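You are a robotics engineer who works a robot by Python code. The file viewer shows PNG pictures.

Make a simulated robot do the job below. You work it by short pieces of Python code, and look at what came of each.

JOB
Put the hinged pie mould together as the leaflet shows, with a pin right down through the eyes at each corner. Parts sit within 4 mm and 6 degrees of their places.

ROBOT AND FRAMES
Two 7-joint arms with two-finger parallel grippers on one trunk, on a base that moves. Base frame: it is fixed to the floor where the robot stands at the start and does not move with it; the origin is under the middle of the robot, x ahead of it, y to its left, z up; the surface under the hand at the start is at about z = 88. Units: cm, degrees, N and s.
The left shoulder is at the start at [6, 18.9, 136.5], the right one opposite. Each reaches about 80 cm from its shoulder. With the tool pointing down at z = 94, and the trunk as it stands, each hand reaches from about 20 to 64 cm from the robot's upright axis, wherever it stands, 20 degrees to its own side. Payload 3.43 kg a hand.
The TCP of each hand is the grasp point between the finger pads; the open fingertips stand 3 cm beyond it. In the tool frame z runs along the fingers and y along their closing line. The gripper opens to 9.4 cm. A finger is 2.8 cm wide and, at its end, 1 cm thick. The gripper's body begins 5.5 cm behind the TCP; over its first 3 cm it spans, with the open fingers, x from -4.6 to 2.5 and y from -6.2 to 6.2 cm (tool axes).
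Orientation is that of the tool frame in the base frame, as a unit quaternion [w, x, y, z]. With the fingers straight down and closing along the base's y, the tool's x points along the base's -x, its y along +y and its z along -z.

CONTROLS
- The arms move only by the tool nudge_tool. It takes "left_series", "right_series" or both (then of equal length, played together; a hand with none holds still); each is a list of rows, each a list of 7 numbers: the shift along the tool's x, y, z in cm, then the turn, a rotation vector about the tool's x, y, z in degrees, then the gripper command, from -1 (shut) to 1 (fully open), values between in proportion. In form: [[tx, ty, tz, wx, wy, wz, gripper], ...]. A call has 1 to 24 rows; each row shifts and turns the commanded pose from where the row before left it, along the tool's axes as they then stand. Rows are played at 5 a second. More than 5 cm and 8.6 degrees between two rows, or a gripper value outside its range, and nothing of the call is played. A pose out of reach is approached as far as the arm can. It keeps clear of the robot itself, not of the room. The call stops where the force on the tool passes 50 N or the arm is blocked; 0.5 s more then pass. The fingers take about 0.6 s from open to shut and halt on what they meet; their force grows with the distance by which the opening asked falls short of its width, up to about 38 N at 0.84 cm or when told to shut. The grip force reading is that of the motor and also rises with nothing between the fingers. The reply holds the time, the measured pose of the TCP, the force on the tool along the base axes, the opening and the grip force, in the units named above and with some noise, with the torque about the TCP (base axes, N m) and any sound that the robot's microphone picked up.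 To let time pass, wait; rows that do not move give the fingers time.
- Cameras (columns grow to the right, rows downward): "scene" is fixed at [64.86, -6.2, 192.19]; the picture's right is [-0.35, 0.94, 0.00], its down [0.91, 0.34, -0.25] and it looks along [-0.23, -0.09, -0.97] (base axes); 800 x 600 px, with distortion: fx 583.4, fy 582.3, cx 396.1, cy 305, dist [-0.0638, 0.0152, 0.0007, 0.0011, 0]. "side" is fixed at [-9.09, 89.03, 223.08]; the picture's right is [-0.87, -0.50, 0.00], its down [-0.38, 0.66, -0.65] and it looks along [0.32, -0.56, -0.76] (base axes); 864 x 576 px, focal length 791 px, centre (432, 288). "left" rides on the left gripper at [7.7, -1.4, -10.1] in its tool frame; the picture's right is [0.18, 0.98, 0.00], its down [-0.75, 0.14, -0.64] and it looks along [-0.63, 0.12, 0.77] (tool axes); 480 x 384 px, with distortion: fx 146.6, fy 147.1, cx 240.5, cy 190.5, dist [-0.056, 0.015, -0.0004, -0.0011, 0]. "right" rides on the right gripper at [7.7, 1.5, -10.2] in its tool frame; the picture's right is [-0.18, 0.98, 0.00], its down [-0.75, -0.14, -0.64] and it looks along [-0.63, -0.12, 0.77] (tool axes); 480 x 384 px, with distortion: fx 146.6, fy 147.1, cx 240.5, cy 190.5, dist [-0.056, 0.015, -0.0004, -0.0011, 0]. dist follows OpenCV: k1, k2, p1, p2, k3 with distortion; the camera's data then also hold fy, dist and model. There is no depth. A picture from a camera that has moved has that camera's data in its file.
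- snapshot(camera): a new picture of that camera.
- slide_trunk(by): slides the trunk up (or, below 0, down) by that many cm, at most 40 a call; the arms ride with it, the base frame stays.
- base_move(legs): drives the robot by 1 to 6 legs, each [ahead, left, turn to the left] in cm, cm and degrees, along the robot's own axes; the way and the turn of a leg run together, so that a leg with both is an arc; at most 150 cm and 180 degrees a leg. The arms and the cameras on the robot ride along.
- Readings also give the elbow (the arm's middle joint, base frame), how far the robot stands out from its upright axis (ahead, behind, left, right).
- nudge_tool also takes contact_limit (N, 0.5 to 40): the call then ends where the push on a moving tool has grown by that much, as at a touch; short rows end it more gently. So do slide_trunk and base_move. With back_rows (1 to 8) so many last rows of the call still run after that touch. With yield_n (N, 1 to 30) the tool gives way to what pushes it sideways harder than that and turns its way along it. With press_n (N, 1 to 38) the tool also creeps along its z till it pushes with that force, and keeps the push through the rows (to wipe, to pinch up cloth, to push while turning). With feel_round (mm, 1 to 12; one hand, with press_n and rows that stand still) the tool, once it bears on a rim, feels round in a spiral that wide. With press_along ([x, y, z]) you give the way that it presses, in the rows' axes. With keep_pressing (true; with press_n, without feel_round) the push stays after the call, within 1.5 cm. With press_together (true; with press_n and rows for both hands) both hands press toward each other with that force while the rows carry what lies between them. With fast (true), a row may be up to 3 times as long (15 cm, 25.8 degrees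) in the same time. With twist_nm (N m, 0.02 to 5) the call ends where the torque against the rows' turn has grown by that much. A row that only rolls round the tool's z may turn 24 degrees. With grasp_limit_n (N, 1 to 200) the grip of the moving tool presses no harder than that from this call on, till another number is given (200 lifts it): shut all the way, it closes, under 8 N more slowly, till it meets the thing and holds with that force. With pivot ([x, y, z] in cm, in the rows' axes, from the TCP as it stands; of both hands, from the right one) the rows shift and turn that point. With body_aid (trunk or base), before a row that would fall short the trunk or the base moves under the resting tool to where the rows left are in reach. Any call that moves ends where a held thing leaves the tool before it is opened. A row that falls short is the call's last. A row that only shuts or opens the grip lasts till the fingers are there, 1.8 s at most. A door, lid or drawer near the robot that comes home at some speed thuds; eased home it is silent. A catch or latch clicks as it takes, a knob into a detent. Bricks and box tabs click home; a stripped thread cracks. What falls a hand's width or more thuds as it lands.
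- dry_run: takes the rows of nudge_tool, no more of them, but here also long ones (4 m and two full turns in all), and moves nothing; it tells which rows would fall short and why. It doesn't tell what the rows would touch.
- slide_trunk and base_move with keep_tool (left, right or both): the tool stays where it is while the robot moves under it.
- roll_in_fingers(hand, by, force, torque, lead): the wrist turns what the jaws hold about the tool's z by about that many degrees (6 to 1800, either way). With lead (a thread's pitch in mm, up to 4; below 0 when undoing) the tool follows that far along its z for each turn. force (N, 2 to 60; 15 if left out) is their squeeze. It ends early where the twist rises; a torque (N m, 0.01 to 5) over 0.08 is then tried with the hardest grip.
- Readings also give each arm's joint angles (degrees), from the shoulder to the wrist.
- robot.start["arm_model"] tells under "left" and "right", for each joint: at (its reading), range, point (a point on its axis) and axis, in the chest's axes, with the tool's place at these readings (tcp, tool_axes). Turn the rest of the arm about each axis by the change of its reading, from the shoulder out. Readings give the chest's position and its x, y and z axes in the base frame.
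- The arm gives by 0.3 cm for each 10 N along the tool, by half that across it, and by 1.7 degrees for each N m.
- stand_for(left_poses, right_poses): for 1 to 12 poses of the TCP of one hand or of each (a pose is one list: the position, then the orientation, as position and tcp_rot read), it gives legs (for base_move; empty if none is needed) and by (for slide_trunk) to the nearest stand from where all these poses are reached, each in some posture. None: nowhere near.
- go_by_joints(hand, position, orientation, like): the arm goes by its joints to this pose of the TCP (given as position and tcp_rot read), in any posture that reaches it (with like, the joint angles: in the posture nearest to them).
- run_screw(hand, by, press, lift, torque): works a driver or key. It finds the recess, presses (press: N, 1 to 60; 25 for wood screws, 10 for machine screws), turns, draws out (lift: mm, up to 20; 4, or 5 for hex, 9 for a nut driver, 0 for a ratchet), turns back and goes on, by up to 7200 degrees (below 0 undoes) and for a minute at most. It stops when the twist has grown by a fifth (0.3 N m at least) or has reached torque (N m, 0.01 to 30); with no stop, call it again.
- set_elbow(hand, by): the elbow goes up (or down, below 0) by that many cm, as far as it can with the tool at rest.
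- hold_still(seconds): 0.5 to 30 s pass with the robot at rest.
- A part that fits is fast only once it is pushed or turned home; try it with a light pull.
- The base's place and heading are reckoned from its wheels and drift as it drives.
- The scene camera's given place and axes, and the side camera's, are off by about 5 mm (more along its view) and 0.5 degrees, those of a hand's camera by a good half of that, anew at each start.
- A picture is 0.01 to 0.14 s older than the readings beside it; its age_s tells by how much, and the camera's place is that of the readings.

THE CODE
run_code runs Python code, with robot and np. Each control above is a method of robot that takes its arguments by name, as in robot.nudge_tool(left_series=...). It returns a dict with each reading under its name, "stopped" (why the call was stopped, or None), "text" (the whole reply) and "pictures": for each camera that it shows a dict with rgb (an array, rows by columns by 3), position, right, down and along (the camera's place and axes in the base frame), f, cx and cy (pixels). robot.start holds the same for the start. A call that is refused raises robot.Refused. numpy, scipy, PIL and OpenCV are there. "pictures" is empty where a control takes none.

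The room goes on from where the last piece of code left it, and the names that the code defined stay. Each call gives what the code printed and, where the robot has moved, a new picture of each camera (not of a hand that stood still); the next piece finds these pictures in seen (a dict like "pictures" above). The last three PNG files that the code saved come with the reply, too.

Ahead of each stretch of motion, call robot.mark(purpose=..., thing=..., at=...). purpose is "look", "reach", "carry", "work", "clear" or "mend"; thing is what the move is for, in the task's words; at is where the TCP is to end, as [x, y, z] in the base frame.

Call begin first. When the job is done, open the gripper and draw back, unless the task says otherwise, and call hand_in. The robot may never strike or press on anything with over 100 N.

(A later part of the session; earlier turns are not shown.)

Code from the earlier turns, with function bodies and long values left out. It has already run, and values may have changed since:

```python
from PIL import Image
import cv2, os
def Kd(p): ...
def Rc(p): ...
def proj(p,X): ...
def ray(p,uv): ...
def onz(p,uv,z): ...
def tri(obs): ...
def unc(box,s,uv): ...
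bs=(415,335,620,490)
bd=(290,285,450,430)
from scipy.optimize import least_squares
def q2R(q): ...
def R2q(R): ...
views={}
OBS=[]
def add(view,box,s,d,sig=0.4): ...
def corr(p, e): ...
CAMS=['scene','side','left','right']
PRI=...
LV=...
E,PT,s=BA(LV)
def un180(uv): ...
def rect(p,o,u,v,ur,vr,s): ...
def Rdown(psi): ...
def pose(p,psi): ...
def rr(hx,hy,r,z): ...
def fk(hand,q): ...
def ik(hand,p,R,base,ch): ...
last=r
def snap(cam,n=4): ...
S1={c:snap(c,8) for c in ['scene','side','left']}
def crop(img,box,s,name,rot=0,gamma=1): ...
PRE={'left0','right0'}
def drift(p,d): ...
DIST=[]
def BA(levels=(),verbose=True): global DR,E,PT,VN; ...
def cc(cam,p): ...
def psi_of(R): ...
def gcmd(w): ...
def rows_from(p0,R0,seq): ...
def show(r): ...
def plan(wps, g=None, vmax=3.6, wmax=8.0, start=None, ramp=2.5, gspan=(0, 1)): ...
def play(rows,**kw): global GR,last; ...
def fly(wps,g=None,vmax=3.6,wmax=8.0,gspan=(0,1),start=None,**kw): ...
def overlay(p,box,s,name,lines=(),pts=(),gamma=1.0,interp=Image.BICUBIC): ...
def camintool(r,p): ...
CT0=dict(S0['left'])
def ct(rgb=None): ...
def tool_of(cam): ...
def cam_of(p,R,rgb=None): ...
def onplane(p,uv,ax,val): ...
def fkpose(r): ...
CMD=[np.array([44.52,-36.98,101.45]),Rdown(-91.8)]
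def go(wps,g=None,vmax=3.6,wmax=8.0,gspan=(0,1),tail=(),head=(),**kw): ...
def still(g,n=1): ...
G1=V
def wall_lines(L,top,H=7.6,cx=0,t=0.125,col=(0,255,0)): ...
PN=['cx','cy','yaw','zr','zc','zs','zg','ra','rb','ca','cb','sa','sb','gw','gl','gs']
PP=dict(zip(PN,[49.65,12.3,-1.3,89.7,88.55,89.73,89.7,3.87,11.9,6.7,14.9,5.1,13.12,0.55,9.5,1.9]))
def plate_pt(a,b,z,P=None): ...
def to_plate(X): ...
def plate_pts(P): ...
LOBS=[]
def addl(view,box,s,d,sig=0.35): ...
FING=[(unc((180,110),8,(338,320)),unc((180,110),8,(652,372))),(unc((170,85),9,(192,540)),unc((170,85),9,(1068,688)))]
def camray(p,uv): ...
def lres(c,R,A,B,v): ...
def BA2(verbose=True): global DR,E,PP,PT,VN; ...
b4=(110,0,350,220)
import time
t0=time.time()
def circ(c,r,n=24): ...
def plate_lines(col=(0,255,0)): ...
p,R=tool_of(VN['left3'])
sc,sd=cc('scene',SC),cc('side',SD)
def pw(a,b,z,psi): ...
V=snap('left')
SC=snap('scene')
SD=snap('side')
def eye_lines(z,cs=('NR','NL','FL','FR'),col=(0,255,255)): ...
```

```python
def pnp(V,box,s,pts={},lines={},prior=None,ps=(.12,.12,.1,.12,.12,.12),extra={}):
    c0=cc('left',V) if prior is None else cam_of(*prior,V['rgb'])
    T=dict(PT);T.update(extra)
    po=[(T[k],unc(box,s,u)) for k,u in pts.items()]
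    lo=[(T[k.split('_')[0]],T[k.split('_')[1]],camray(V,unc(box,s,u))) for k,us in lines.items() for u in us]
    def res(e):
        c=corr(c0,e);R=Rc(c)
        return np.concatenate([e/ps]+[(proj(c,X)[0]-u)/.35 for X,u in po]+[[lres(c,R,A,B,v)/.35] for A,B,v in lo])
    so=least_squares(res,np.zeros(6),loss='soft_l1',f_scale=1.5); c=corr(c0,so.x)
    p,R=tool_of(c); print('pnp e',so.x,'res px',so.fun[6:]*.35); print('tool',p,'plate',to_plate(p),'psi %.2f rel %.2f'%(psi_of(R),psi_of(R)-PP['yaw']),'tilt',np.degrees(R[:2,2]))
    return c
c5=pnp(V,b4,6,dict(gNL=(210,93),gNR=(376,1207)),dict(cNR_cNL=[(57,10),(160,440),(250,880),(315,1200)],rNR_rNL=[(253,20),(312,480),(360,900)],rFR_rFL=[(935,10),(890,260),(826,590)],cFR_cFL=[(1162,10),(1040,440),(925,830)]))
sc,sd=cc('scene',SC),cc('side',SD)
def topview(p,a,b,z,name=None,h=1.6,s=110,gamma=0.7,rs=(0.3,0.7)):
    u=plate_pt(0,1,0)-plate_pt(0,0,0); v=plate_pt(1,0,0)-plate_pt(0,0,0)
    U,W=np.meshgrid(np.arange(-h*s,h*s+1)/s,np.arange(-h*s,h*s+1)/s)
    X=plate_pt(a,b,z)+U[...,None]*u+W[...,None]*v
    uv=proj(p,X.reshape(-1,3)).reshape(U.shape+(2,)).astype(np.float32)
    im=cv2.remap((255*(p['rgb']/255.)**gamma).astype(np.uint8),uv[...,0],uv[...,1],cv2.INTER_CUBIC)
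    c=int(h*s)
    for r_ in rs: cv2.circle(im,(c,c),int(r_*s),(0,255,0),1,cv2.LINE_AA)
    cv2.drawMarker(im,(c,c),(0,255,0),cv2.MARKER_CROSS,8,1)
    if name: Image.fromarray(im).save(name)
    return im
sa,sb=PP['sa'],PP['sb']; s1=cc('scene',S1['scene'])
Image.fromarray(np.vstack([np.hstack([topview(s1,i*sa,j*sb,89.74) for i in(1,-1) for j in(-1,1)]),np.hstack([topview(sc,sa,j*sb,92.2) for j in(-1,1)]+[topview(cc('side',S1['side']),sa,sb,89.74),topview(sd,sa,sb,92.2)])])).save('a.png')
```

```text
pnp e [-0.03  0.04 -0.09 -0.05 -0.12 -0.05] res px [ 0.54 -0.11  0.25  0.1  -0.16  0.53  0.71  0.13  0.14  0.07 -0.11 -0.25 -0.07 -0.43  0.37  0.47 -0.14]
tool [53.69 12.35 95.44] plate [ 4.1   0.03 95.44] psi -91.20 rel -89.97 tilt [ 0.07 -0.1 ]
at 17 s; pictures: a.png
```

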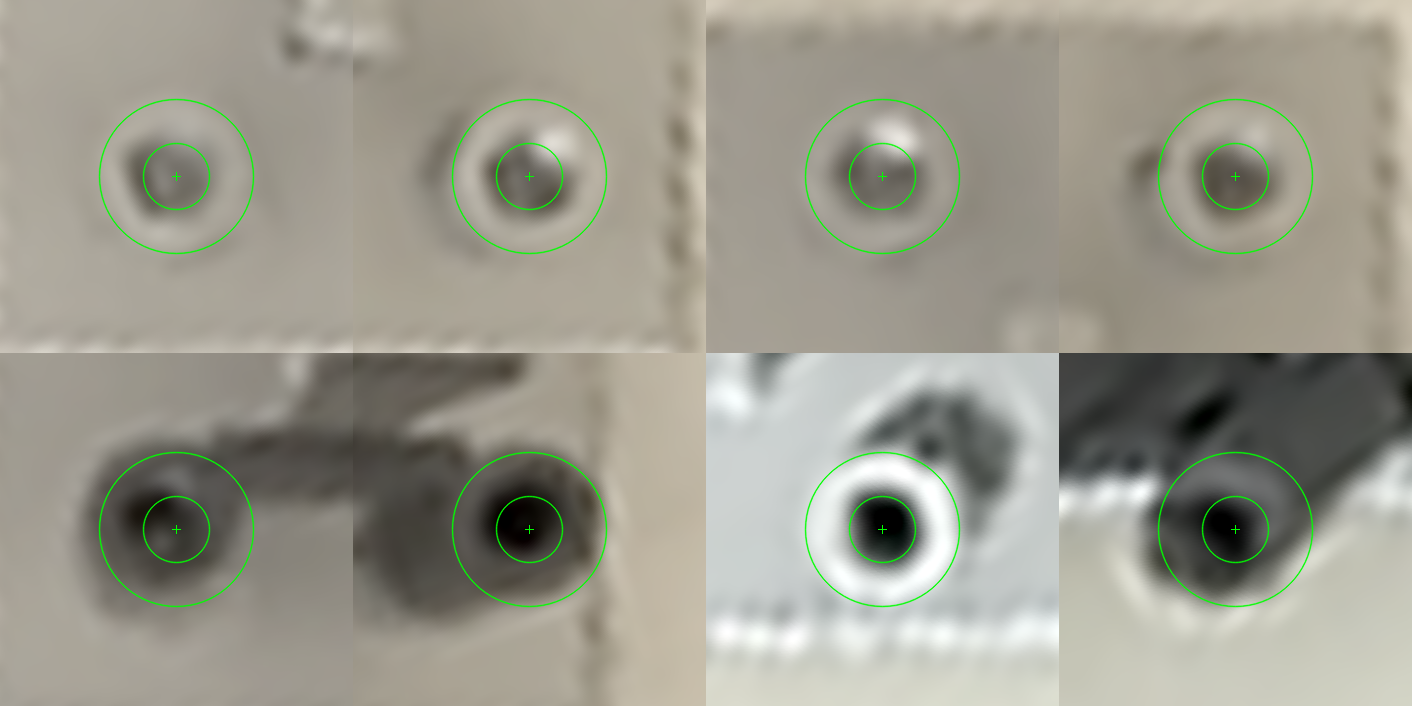

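```python
play([[0.12,0.06,0.02,0,0,0,-1]]+[[0,0,0.08,0,0,0,-1]]*7,contact_limit=3)
V=snap('left'); SC=snap('scene'); SD=snap('side'); sc,sd=cc('scene',SC),cc('side',SD)
Image.fromarray(np.hstack([topview(sc,sa,j*sb,92.15) for j in(-1,1)]+[topview(sd,sa,sb,92.15)])).save('a.png')
overlay(cam_of(plate_pt(4.16,0.15,95.3),Rdown(-91.2),V['rgb']),b4,6,'b.png',plate_lines(),gamma=0.8)
```

```text
t 18.0 stop stopped in row 5 (left hand): the force on the tool changed by as much as was asked; the commanded pose now lies on the row's line, as far along as the tool got pos [53.71, 12.54, 95.16] psi -91.13 zaxis(deg) [-0.08 -0.08] F [0.0, 0.1, -0.7] T [-0.18, -0.01, -0.03] open 0.72 37.6 q [80.8, 63.6, 24.2, 75.5, 0.4, 16.7, -120.3] chest [-0.99, -14.25, 136.47]
   >> left joints allow a turn about the tool's z of: [50.0, -290.0]
   >> stopped in row 5 (left hand): the force on the tool changed by as much as was asked; the commanded pose now lies on the row's line, as far along as the tool got
at 18 s; pictures: scene, side, a.png, b.png
```

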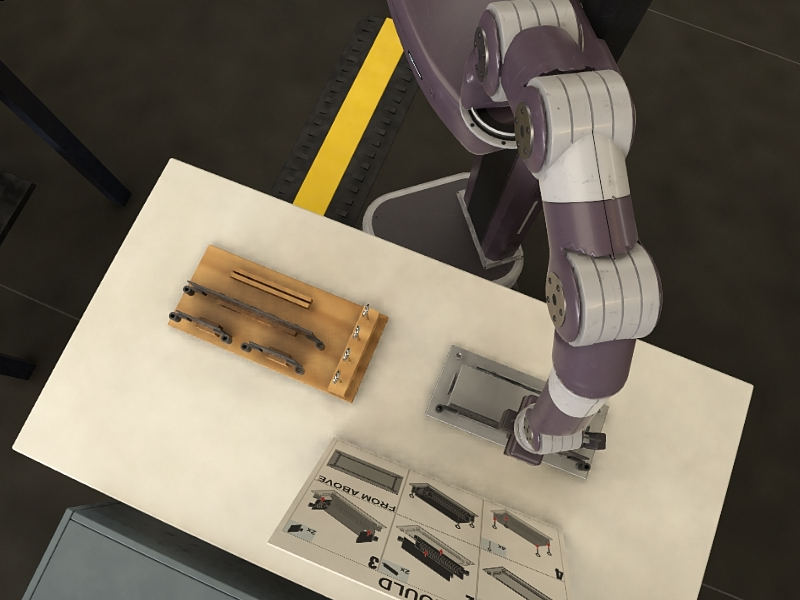

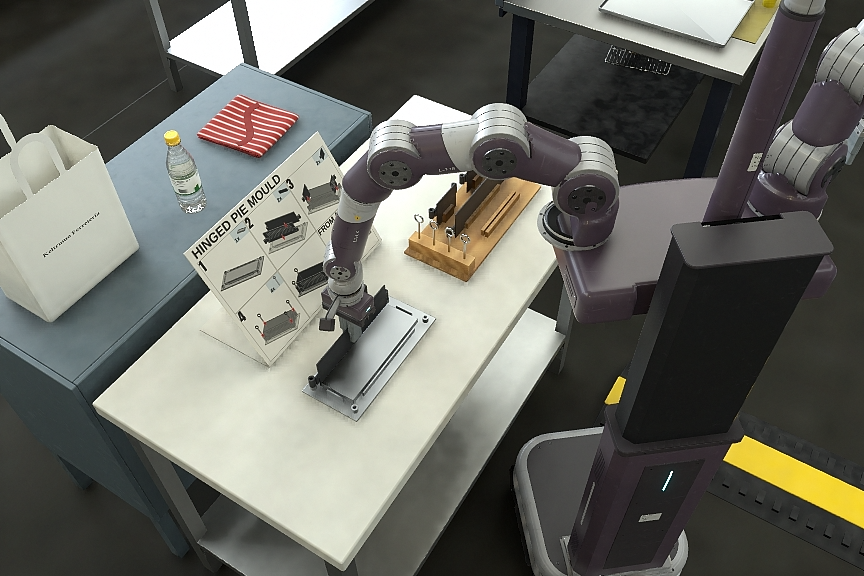

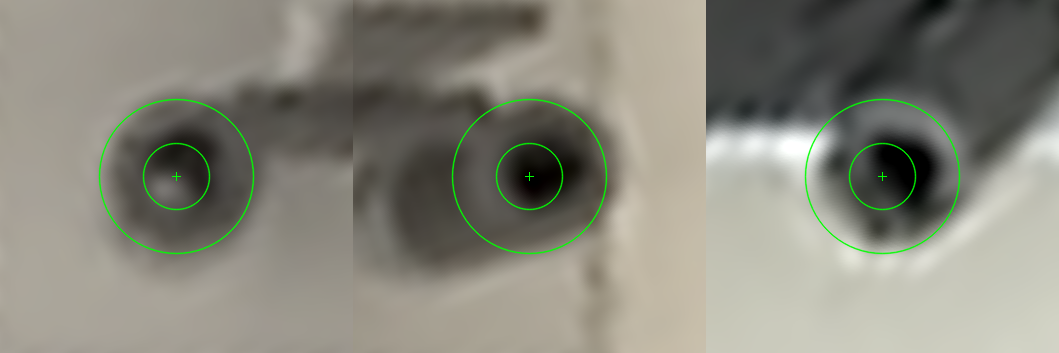

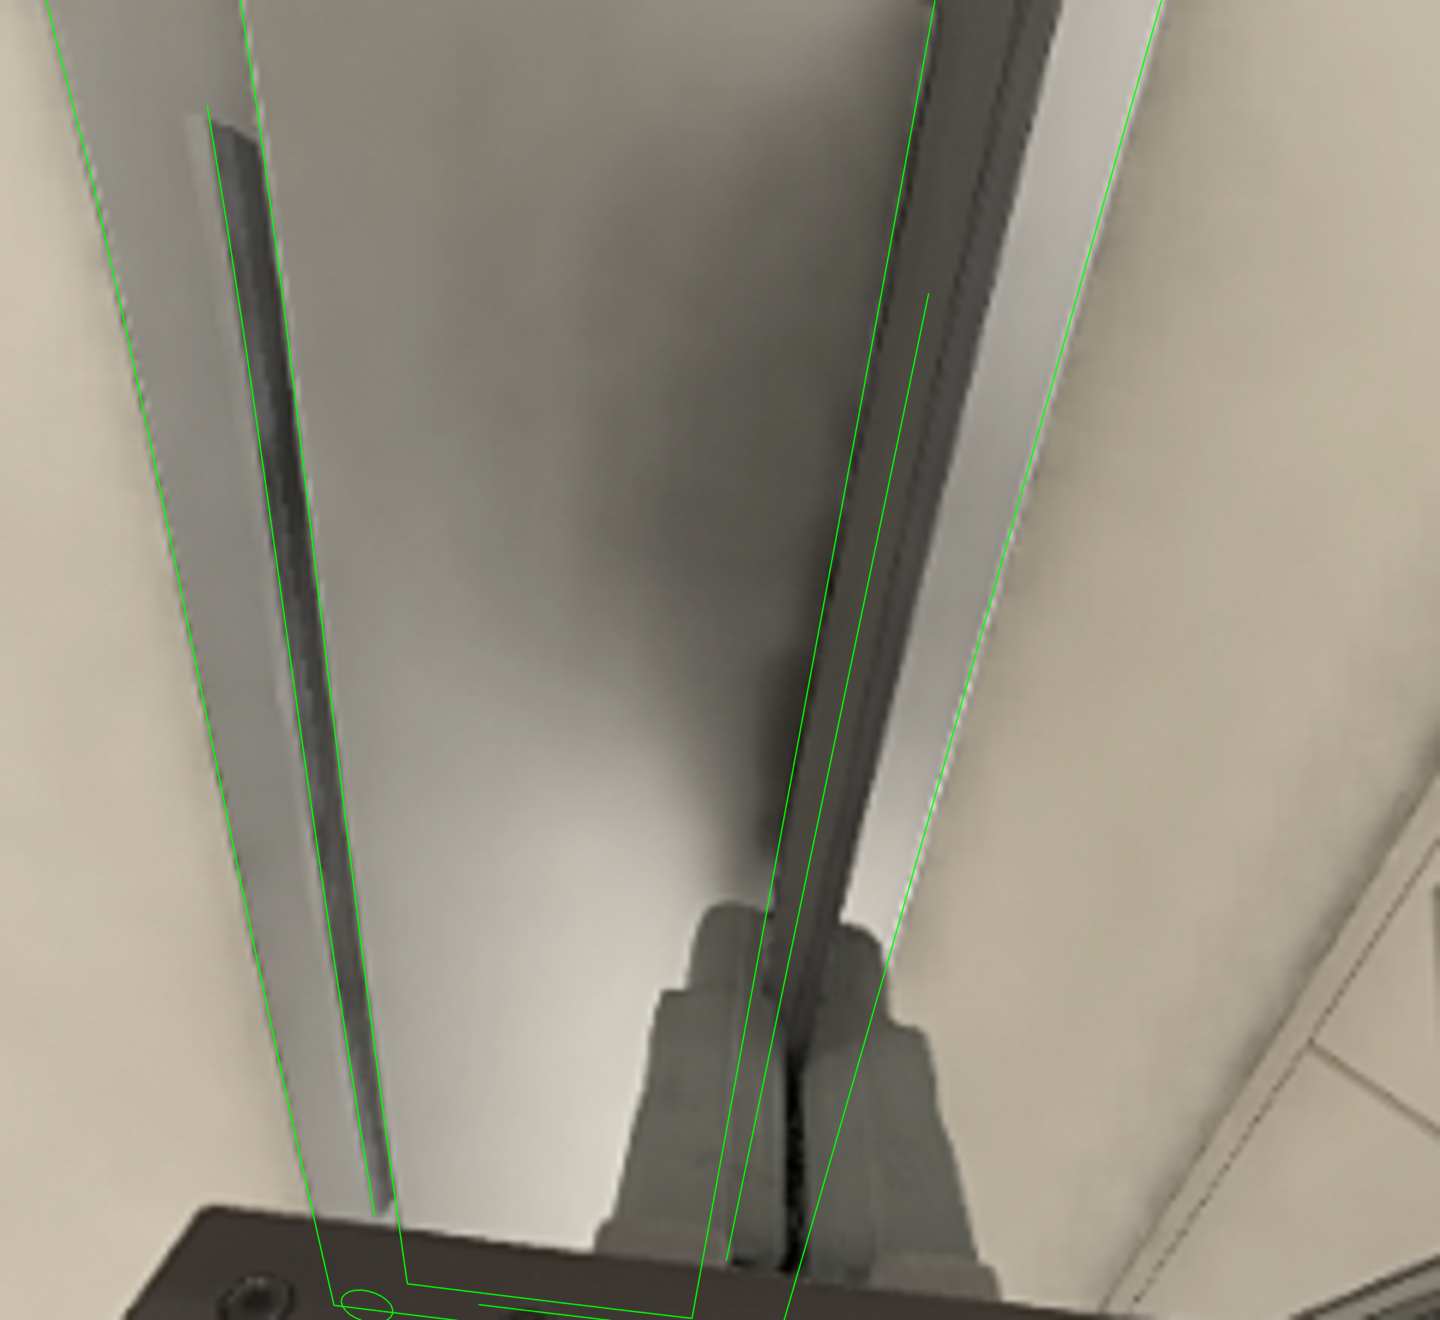

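```python
play([[-0.06,0,0.02,0,0,0,-1],[0,0,0.06,0,0,0,-1]])
robot.mark(purpose='clear',thing='first long wall',at=[53.75,12.5,100.5])
CMD[:]=[plate_pt(4.16,0.19,95.15),Rdown(-91.2)]
go([pw(4.16,0.19,100.5,-90)],g=gcmd(2.6),vmax=2.5,gspan=(-1,0),head=[[0,0,0,0,0,0,gcmd(1.2)],[0,0,0,0,0,0,gcmd(2.2)]])
VA=snap('left',2)
robot.mark(purpose='reach',thing='second long wall',at=[50.15,-37.05,95.5])
go([(53.5,7,105,-91.3),(51,-25,105.5,-91.7),(50.15,-37.05,101.5,-91.8)],vmax=4.2)
V=snap('left'); views['left6']=('left',V); SC=snap('scene'); SD=snap('side'); sc,sd=cc('scene',SC),cc('side',SD)
Image.fromarray(np.hstack([topview(sc,sa,j*sb,92.1) for j in(-1,1)]+[topview(sd,sa,sb,92.1)])).save('a.png')
overlay(cc('left',V),(200,0,430,220),6,'b.png',pts=[(v,(0,255,0)) for v in PT.values()],gamma=0.6)
overlay(cc('left',VA),b4,6,'c.png',plate_lines(),gamma=0.8)
```

```text
t 18.5 stop None pos [53.74, 12.53, 95.14] psi -91.13 zaxis(deg) [-0.16 -0.16] F [-0.8, -0.2, -1.9] T [-0.21, -0.06, -0.02] open 0.72 37.4 q [80.6, 63.6, 24.2, 75.5, 0.5, 16.7, -120.3] chest [-1.0, -14.25, 136.47]
   >> left joints allow a turn about the tool's z of: [50.0, -290.0]
t 20.8 stop None pos [53.89, 12.24, 100.5] psi -91.13 zaxis(deg) [-0.08 -0.08] F [0.6, 0.3, -0.9] T [0.01, 0.02, 0.0] open 2.58 0.0 q [80.5, 54.3, 24.5, 82.1, 0.3, 19.2, -120.0] chest [-1.01, -14.27, 136.46]
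   >> left joints allow a turn about the tool's z of: [50.0, -290.0]
read-cmd [ 0.13 -0.27  0.  ]
t 24.9 stop None pos [50.31, -37.32, 101.79] psi -91.62 zaxis(deg) [-0.33 -0.32] F [0.1, 0.1, -0.4] T [-0.02, 0.0, 0.01] open 2.58 0.2 q [9.9, 56.1, 21.5, 76.8, 1.1, 25.5, -50.4] chest [-1.03, -14.48, 136.39]
   >> left joints allow a turn about the tool's z of: [120.0, -220.0]
read-cmd [ 0.16 -0.27  0.29]
at 25 s; pictures: scene, left, side, a.png, b.png, c.png
```

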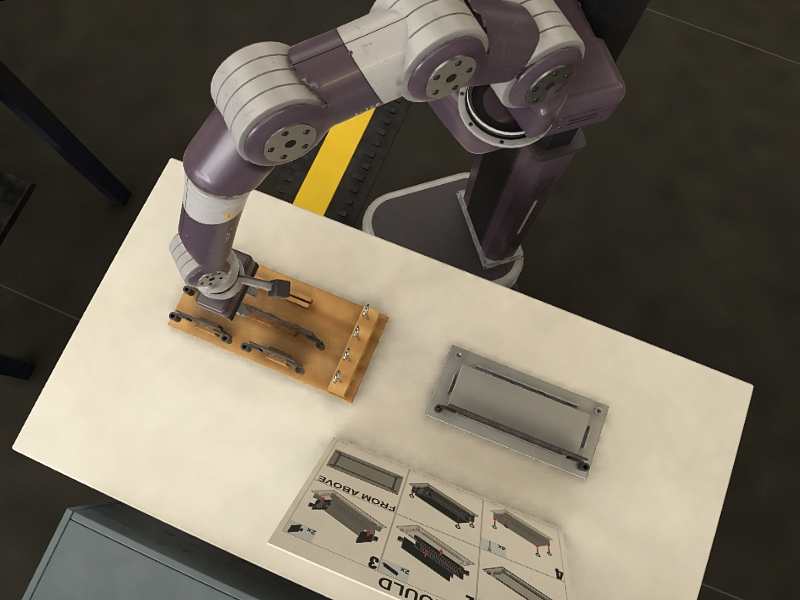

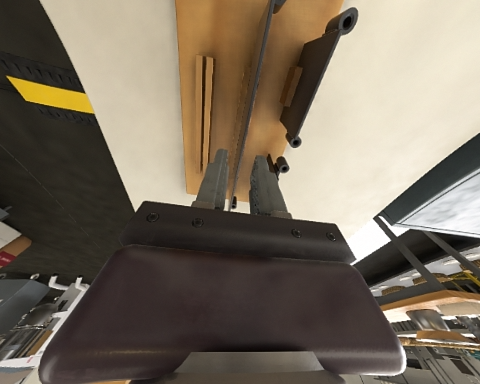

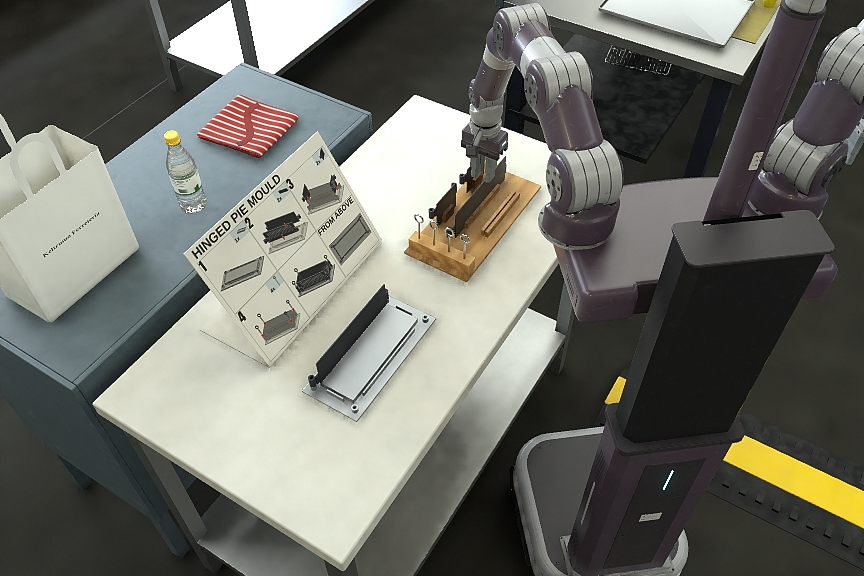

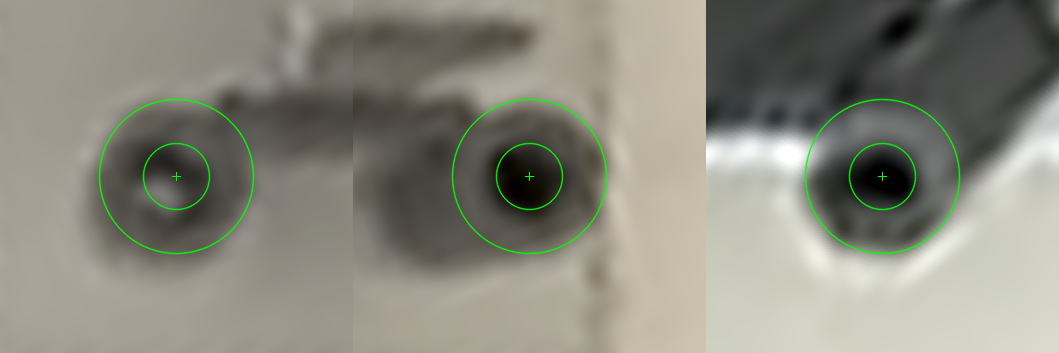

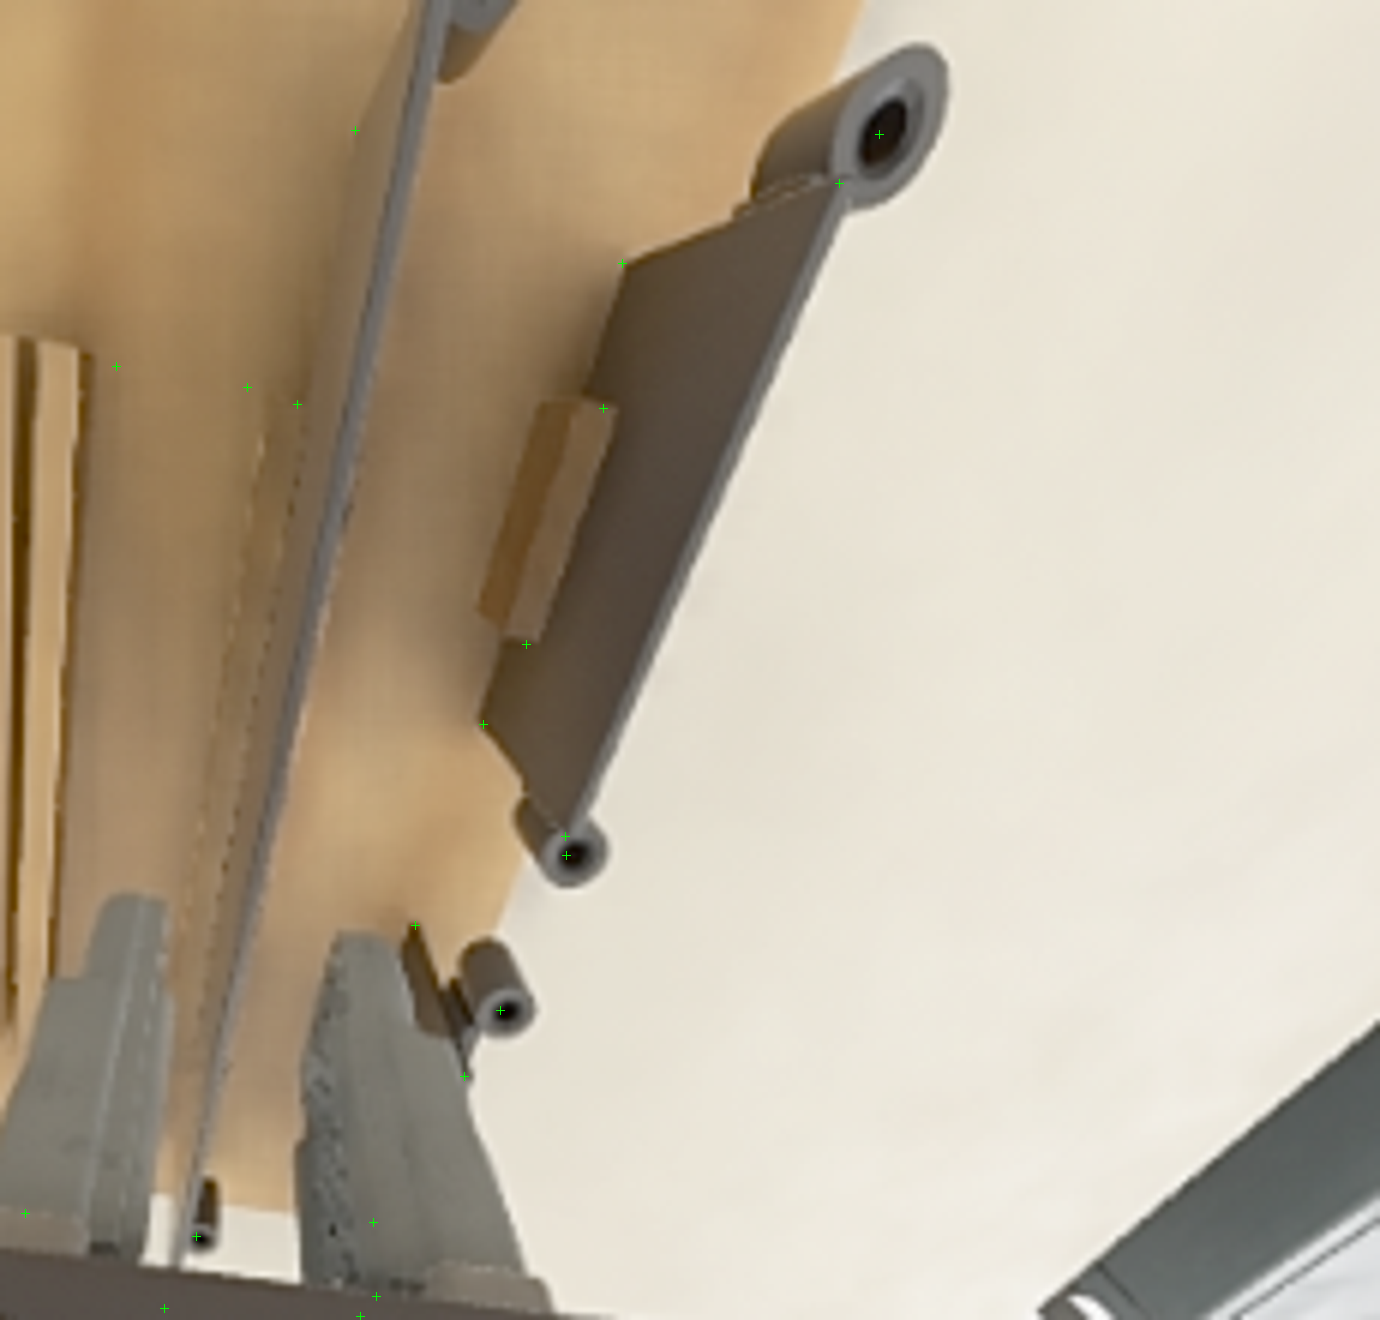

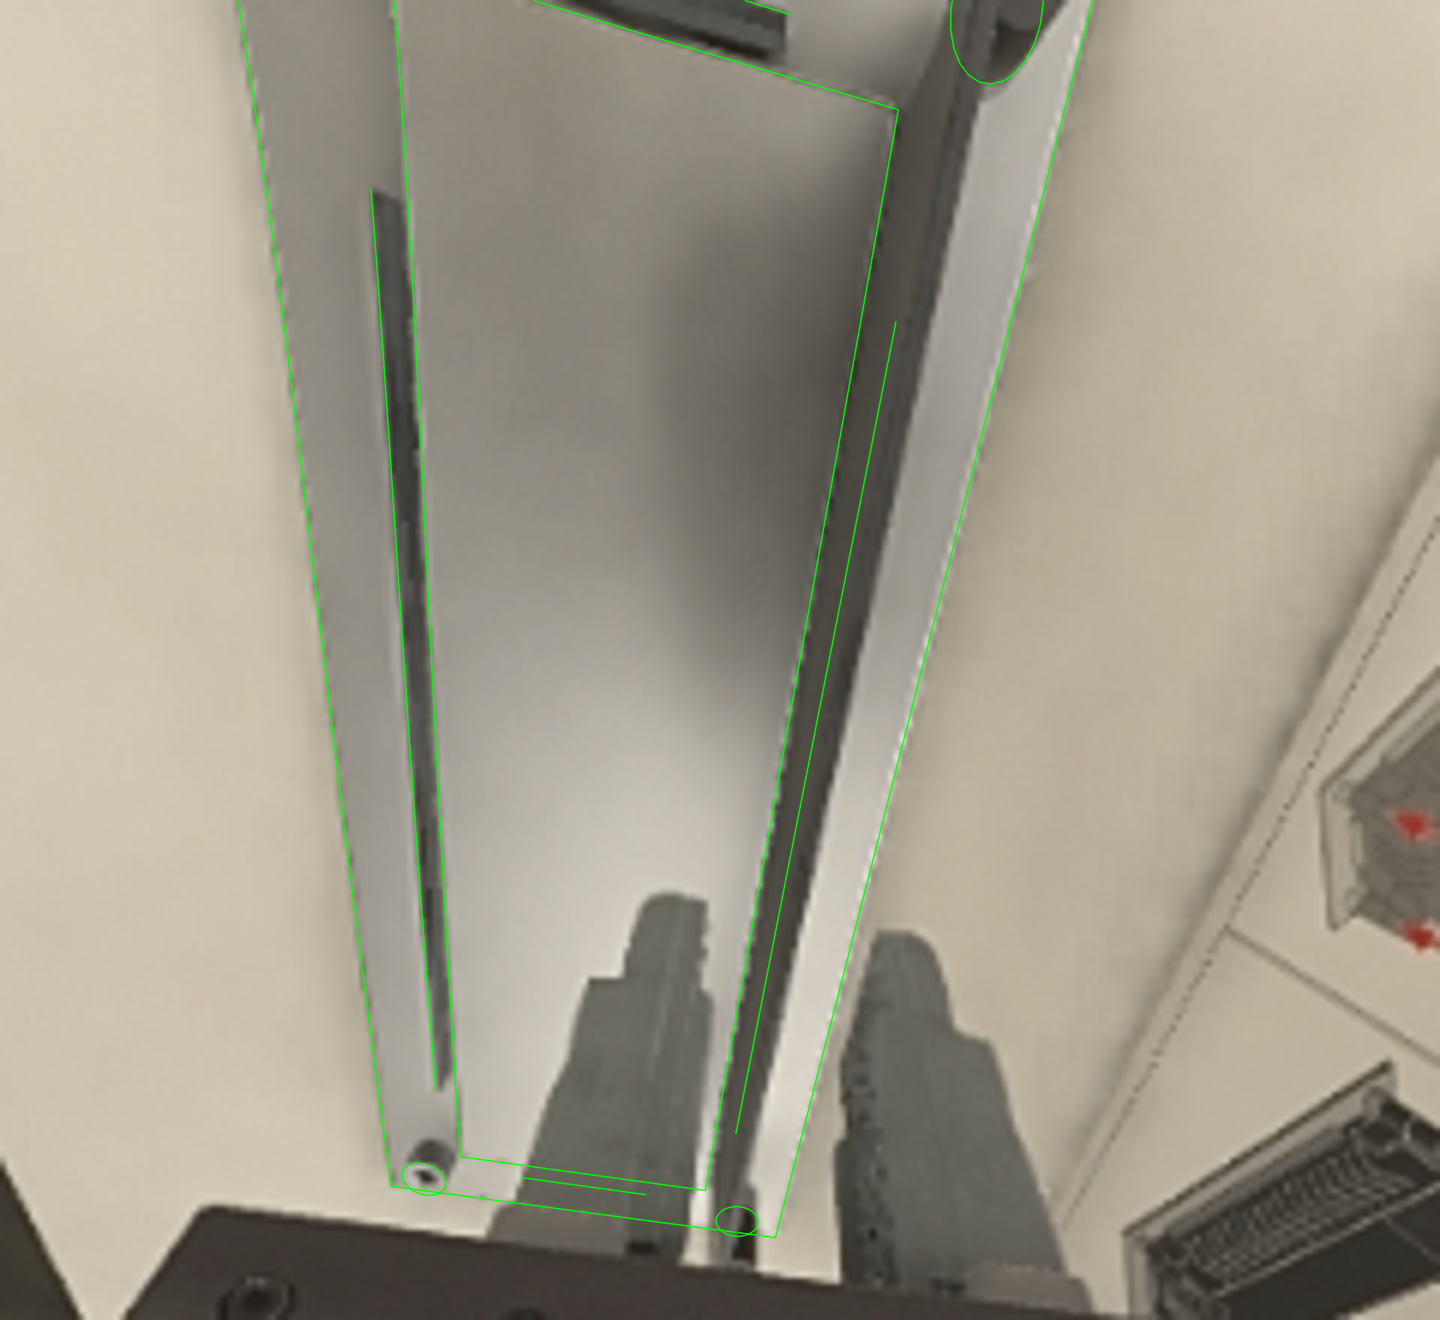

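```python
add('left6',(200,0),6,dict(eS2L=(888,130),S2L=(840,181),S2Lb=(625,264),rd=(618,408),re=(538,642),S2Rb=(481,724),eS2R=(574,856),eS1L=(507,1012),S1L=(469,1081),eL2R=(202,1240),S1Lb=(412,922)),0.3)
views['left5']=('left',VA)
add('left5',b4,6,dict(rFL=(897,113),gNL=(373,189),gNR=(435,1091),sNR=(425,1177),jFL=(787,14)))
addl('left5',b4,6,dict(cFR_cFL=[(1093,10),(1003,340),(865,890)],cNR_cNL=[(241,10),(310,530),(385,1130)],rNR_rNL=[(397,20),(425,540),(455,1050)]))
OBS[:]=[o for o in OBS if o[1] not in ('ra',)]
BA2()
p,R=tool_of(VN['left6']); print(p,psi_of(R),np.degrees(R[:2,2]))
for k in PT:
    if k[0] in 'eLS': print(k,PT[k])
```

```text
{'scene': array([ 0.24, -0.3 ,  0.08, -0.06,  0.31, -0.26]), 'side': array([ 0.23, -0.04,  0.06, -0.06, -0.07,  0.11]), 'left': array([ 0.12,  0.08,  0.17, -0.2 ,  0.1 ,  0.08]), 'right': array([ 0.09, -0.03,  0.04,  0.03,  0.07,  0.12])} drift [-0.16  0.12  0.41] cost 81.99778821522366 557
{'left0': array([-0.01,  0.03, -0.02,  0.01,  0.  ,  0.02]), 'right0': array([ 0.02, -0.01,  0.  ,  0.01,  0.01,  0.02]), 'left1': array([ 0.  , -0.01, -0.04, -0.  ,  0.07, -0.03]), 'left2': array([ 0.08, -0.1 ,  0.  , -0.02, -0.02, -0.01]), 'left3': array([-0.07,  0.09,  0.05, -0.06,  0.04, -0.05]), 'left4': array([ 0.01,  0.04,  0.02, -0.01, -0.02,  0.02]), 'left6': array([ 0.01, -0.02,  0.06,  0.05, -0.06,  0.08]), 'left5': array([ 0.01, -0.01, -0.05,  0.01,  0.01, -0.02])}
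{'cx': 49.618, 'cy': 12.428, 'yaw': -1.153, 'zr': 89.66, 'zc': 88.44, 'zs': 89.642, 'zg': 89.598, 'ra': 3.885, 'rb': 11.917, 'ca': 6.718, 'cb': 14.885, 'sa': 5.108, 'sb': 13.141, 'gw': 0.622, 'gl': 9.479, 'gs': 1.993}
big left0 L2L [-1.05 -0.71]
big left0 S2L [-0.77 -0.48]
big scene0 gFL [-0.3   0.97]
big left0 jNR [0.19 1.03]
big left0 jNL [-0.37  1.16]
[ 50.18 -37.21 101.88] -91.58118675227279 [-0.36 -0.23]
L1R [ 44.46 -48.78  96.27]
L2R [ 49.99 -48.99  96.27]
S1R [ 55.47 -48.43  96.26]
S2R [ 55.87 -34.51  96.27]
eL1R [ 45.36 -50.07  92.21]
eL1L [ 46.04 -23.8   92.21]
eL2R [ 50.9  -50.23  92.21]
eL2L [ 51.62 -23.96  92.21]
eS1R [ 56.34 -49.34  94.65]
eS1L [ 56.65 -39.13  94.65]
eS2R [ 56.74 -35.38  94.64]
eS2L [ 57.09 -25.17  94.66]
L1L [ 45.24 -24.96  96.26]
L2L [ 50.67 -25.15  96.25]
S2L [ 56.07 -26.01  96.26]
S1L [ 55.73 -40.03  96.26]
L2Lb [ 50.45 -25.17  88.73]
S2Lb [ 55.9  -26.    88.74]
S2Rb [ 55.76 -34.5   88.74]
S1Lb [ 55.57 -40.    88.74]
at 25 s; pictures: none, as the robot has not moved
```

```python
CMD[:]=tool_of(VN['left6'])
go([(50.29,-37.07,95.5,-91.6)],g=gcmd(2.2),vmax=2.2,tail=still(-1))
G2=snap('left')
assert last['left_grip_force']>25 and abs(last['left_ft_force'][0])<8
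robot.mark(purpose='carry',thing='second long wall to the near groove of the base',at=list(plate_pt(-4.17,0,95.2)))
go([(50.29,-37.07,100,-91.6),(50.2,-36.7,107.8,-91),(49.5,-30,109.5,-65),(46,7,109,68),pw(-4.25,-0.3,104.5,89),pw(-4.17,0,97.8,90)],vmax=3.8,wmax=8.4)
V=snap('left'); views['left7']=('left',V); SC=snap('scene'); SD=snap('side')
p,R=tool_of(cc('left',V)); print(to_plate(p),psi_of(R),np.degrees(R[:2,2]))
overlay(cc('left',V),(110,0,350,220),6,'a.png',pts=[(v,(0,255,0)) for v in plate_pts(PP).values()],gamma=0.8)
overlay(cc('scene',SC),bs,6.5,'b.png',gamma=0.8)
overlay(cc('side',SD),(290,255,450,430),7,'c.png',gamma=0.8)
```

```text
t 26.8 stop None pos [50.45, -36.92, 95.36] psi -91.62 zaxis(deg) [0.08 0.08] F [-1.2, 0.7, -0.1] T [-0.02, 0.03, -0.06] open 0.69 37.8 q [10.0, 67.1, 21.6, 68.8, 0.0, 22.5, -49.7] chest [-1.05, -14.46, 136.39]
   >> left joints allow a turn about the tool's z of: [120.0, -220.0]
read-cmd [ 0.16  0.15 -0.14]
t 34.3 stop None pos [45.8, 12.62, 97.49] psi 88.62 zaxis(deg) [ 0.24 -0.08] F [0.0, 0.1, -2.7] T [0.0, -0.03, 0.03] open 0.69 37.9 q [87.4, 50.3, 34.5, 89.5, 1.4, 5.4, 51.7] chest [-1.03, -14.33, 136.41]
   >> left joints allow a turn about the tool's z of: [220.0, -280.0]
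read-cmd [ 0.35  0.11 -0.31]
[-3.96  0.24 97.4 ] 88.6307146539879 [0.27 0.06]
at 34 s; pictures: scene, left, side, a.png, b.png, c.png
```

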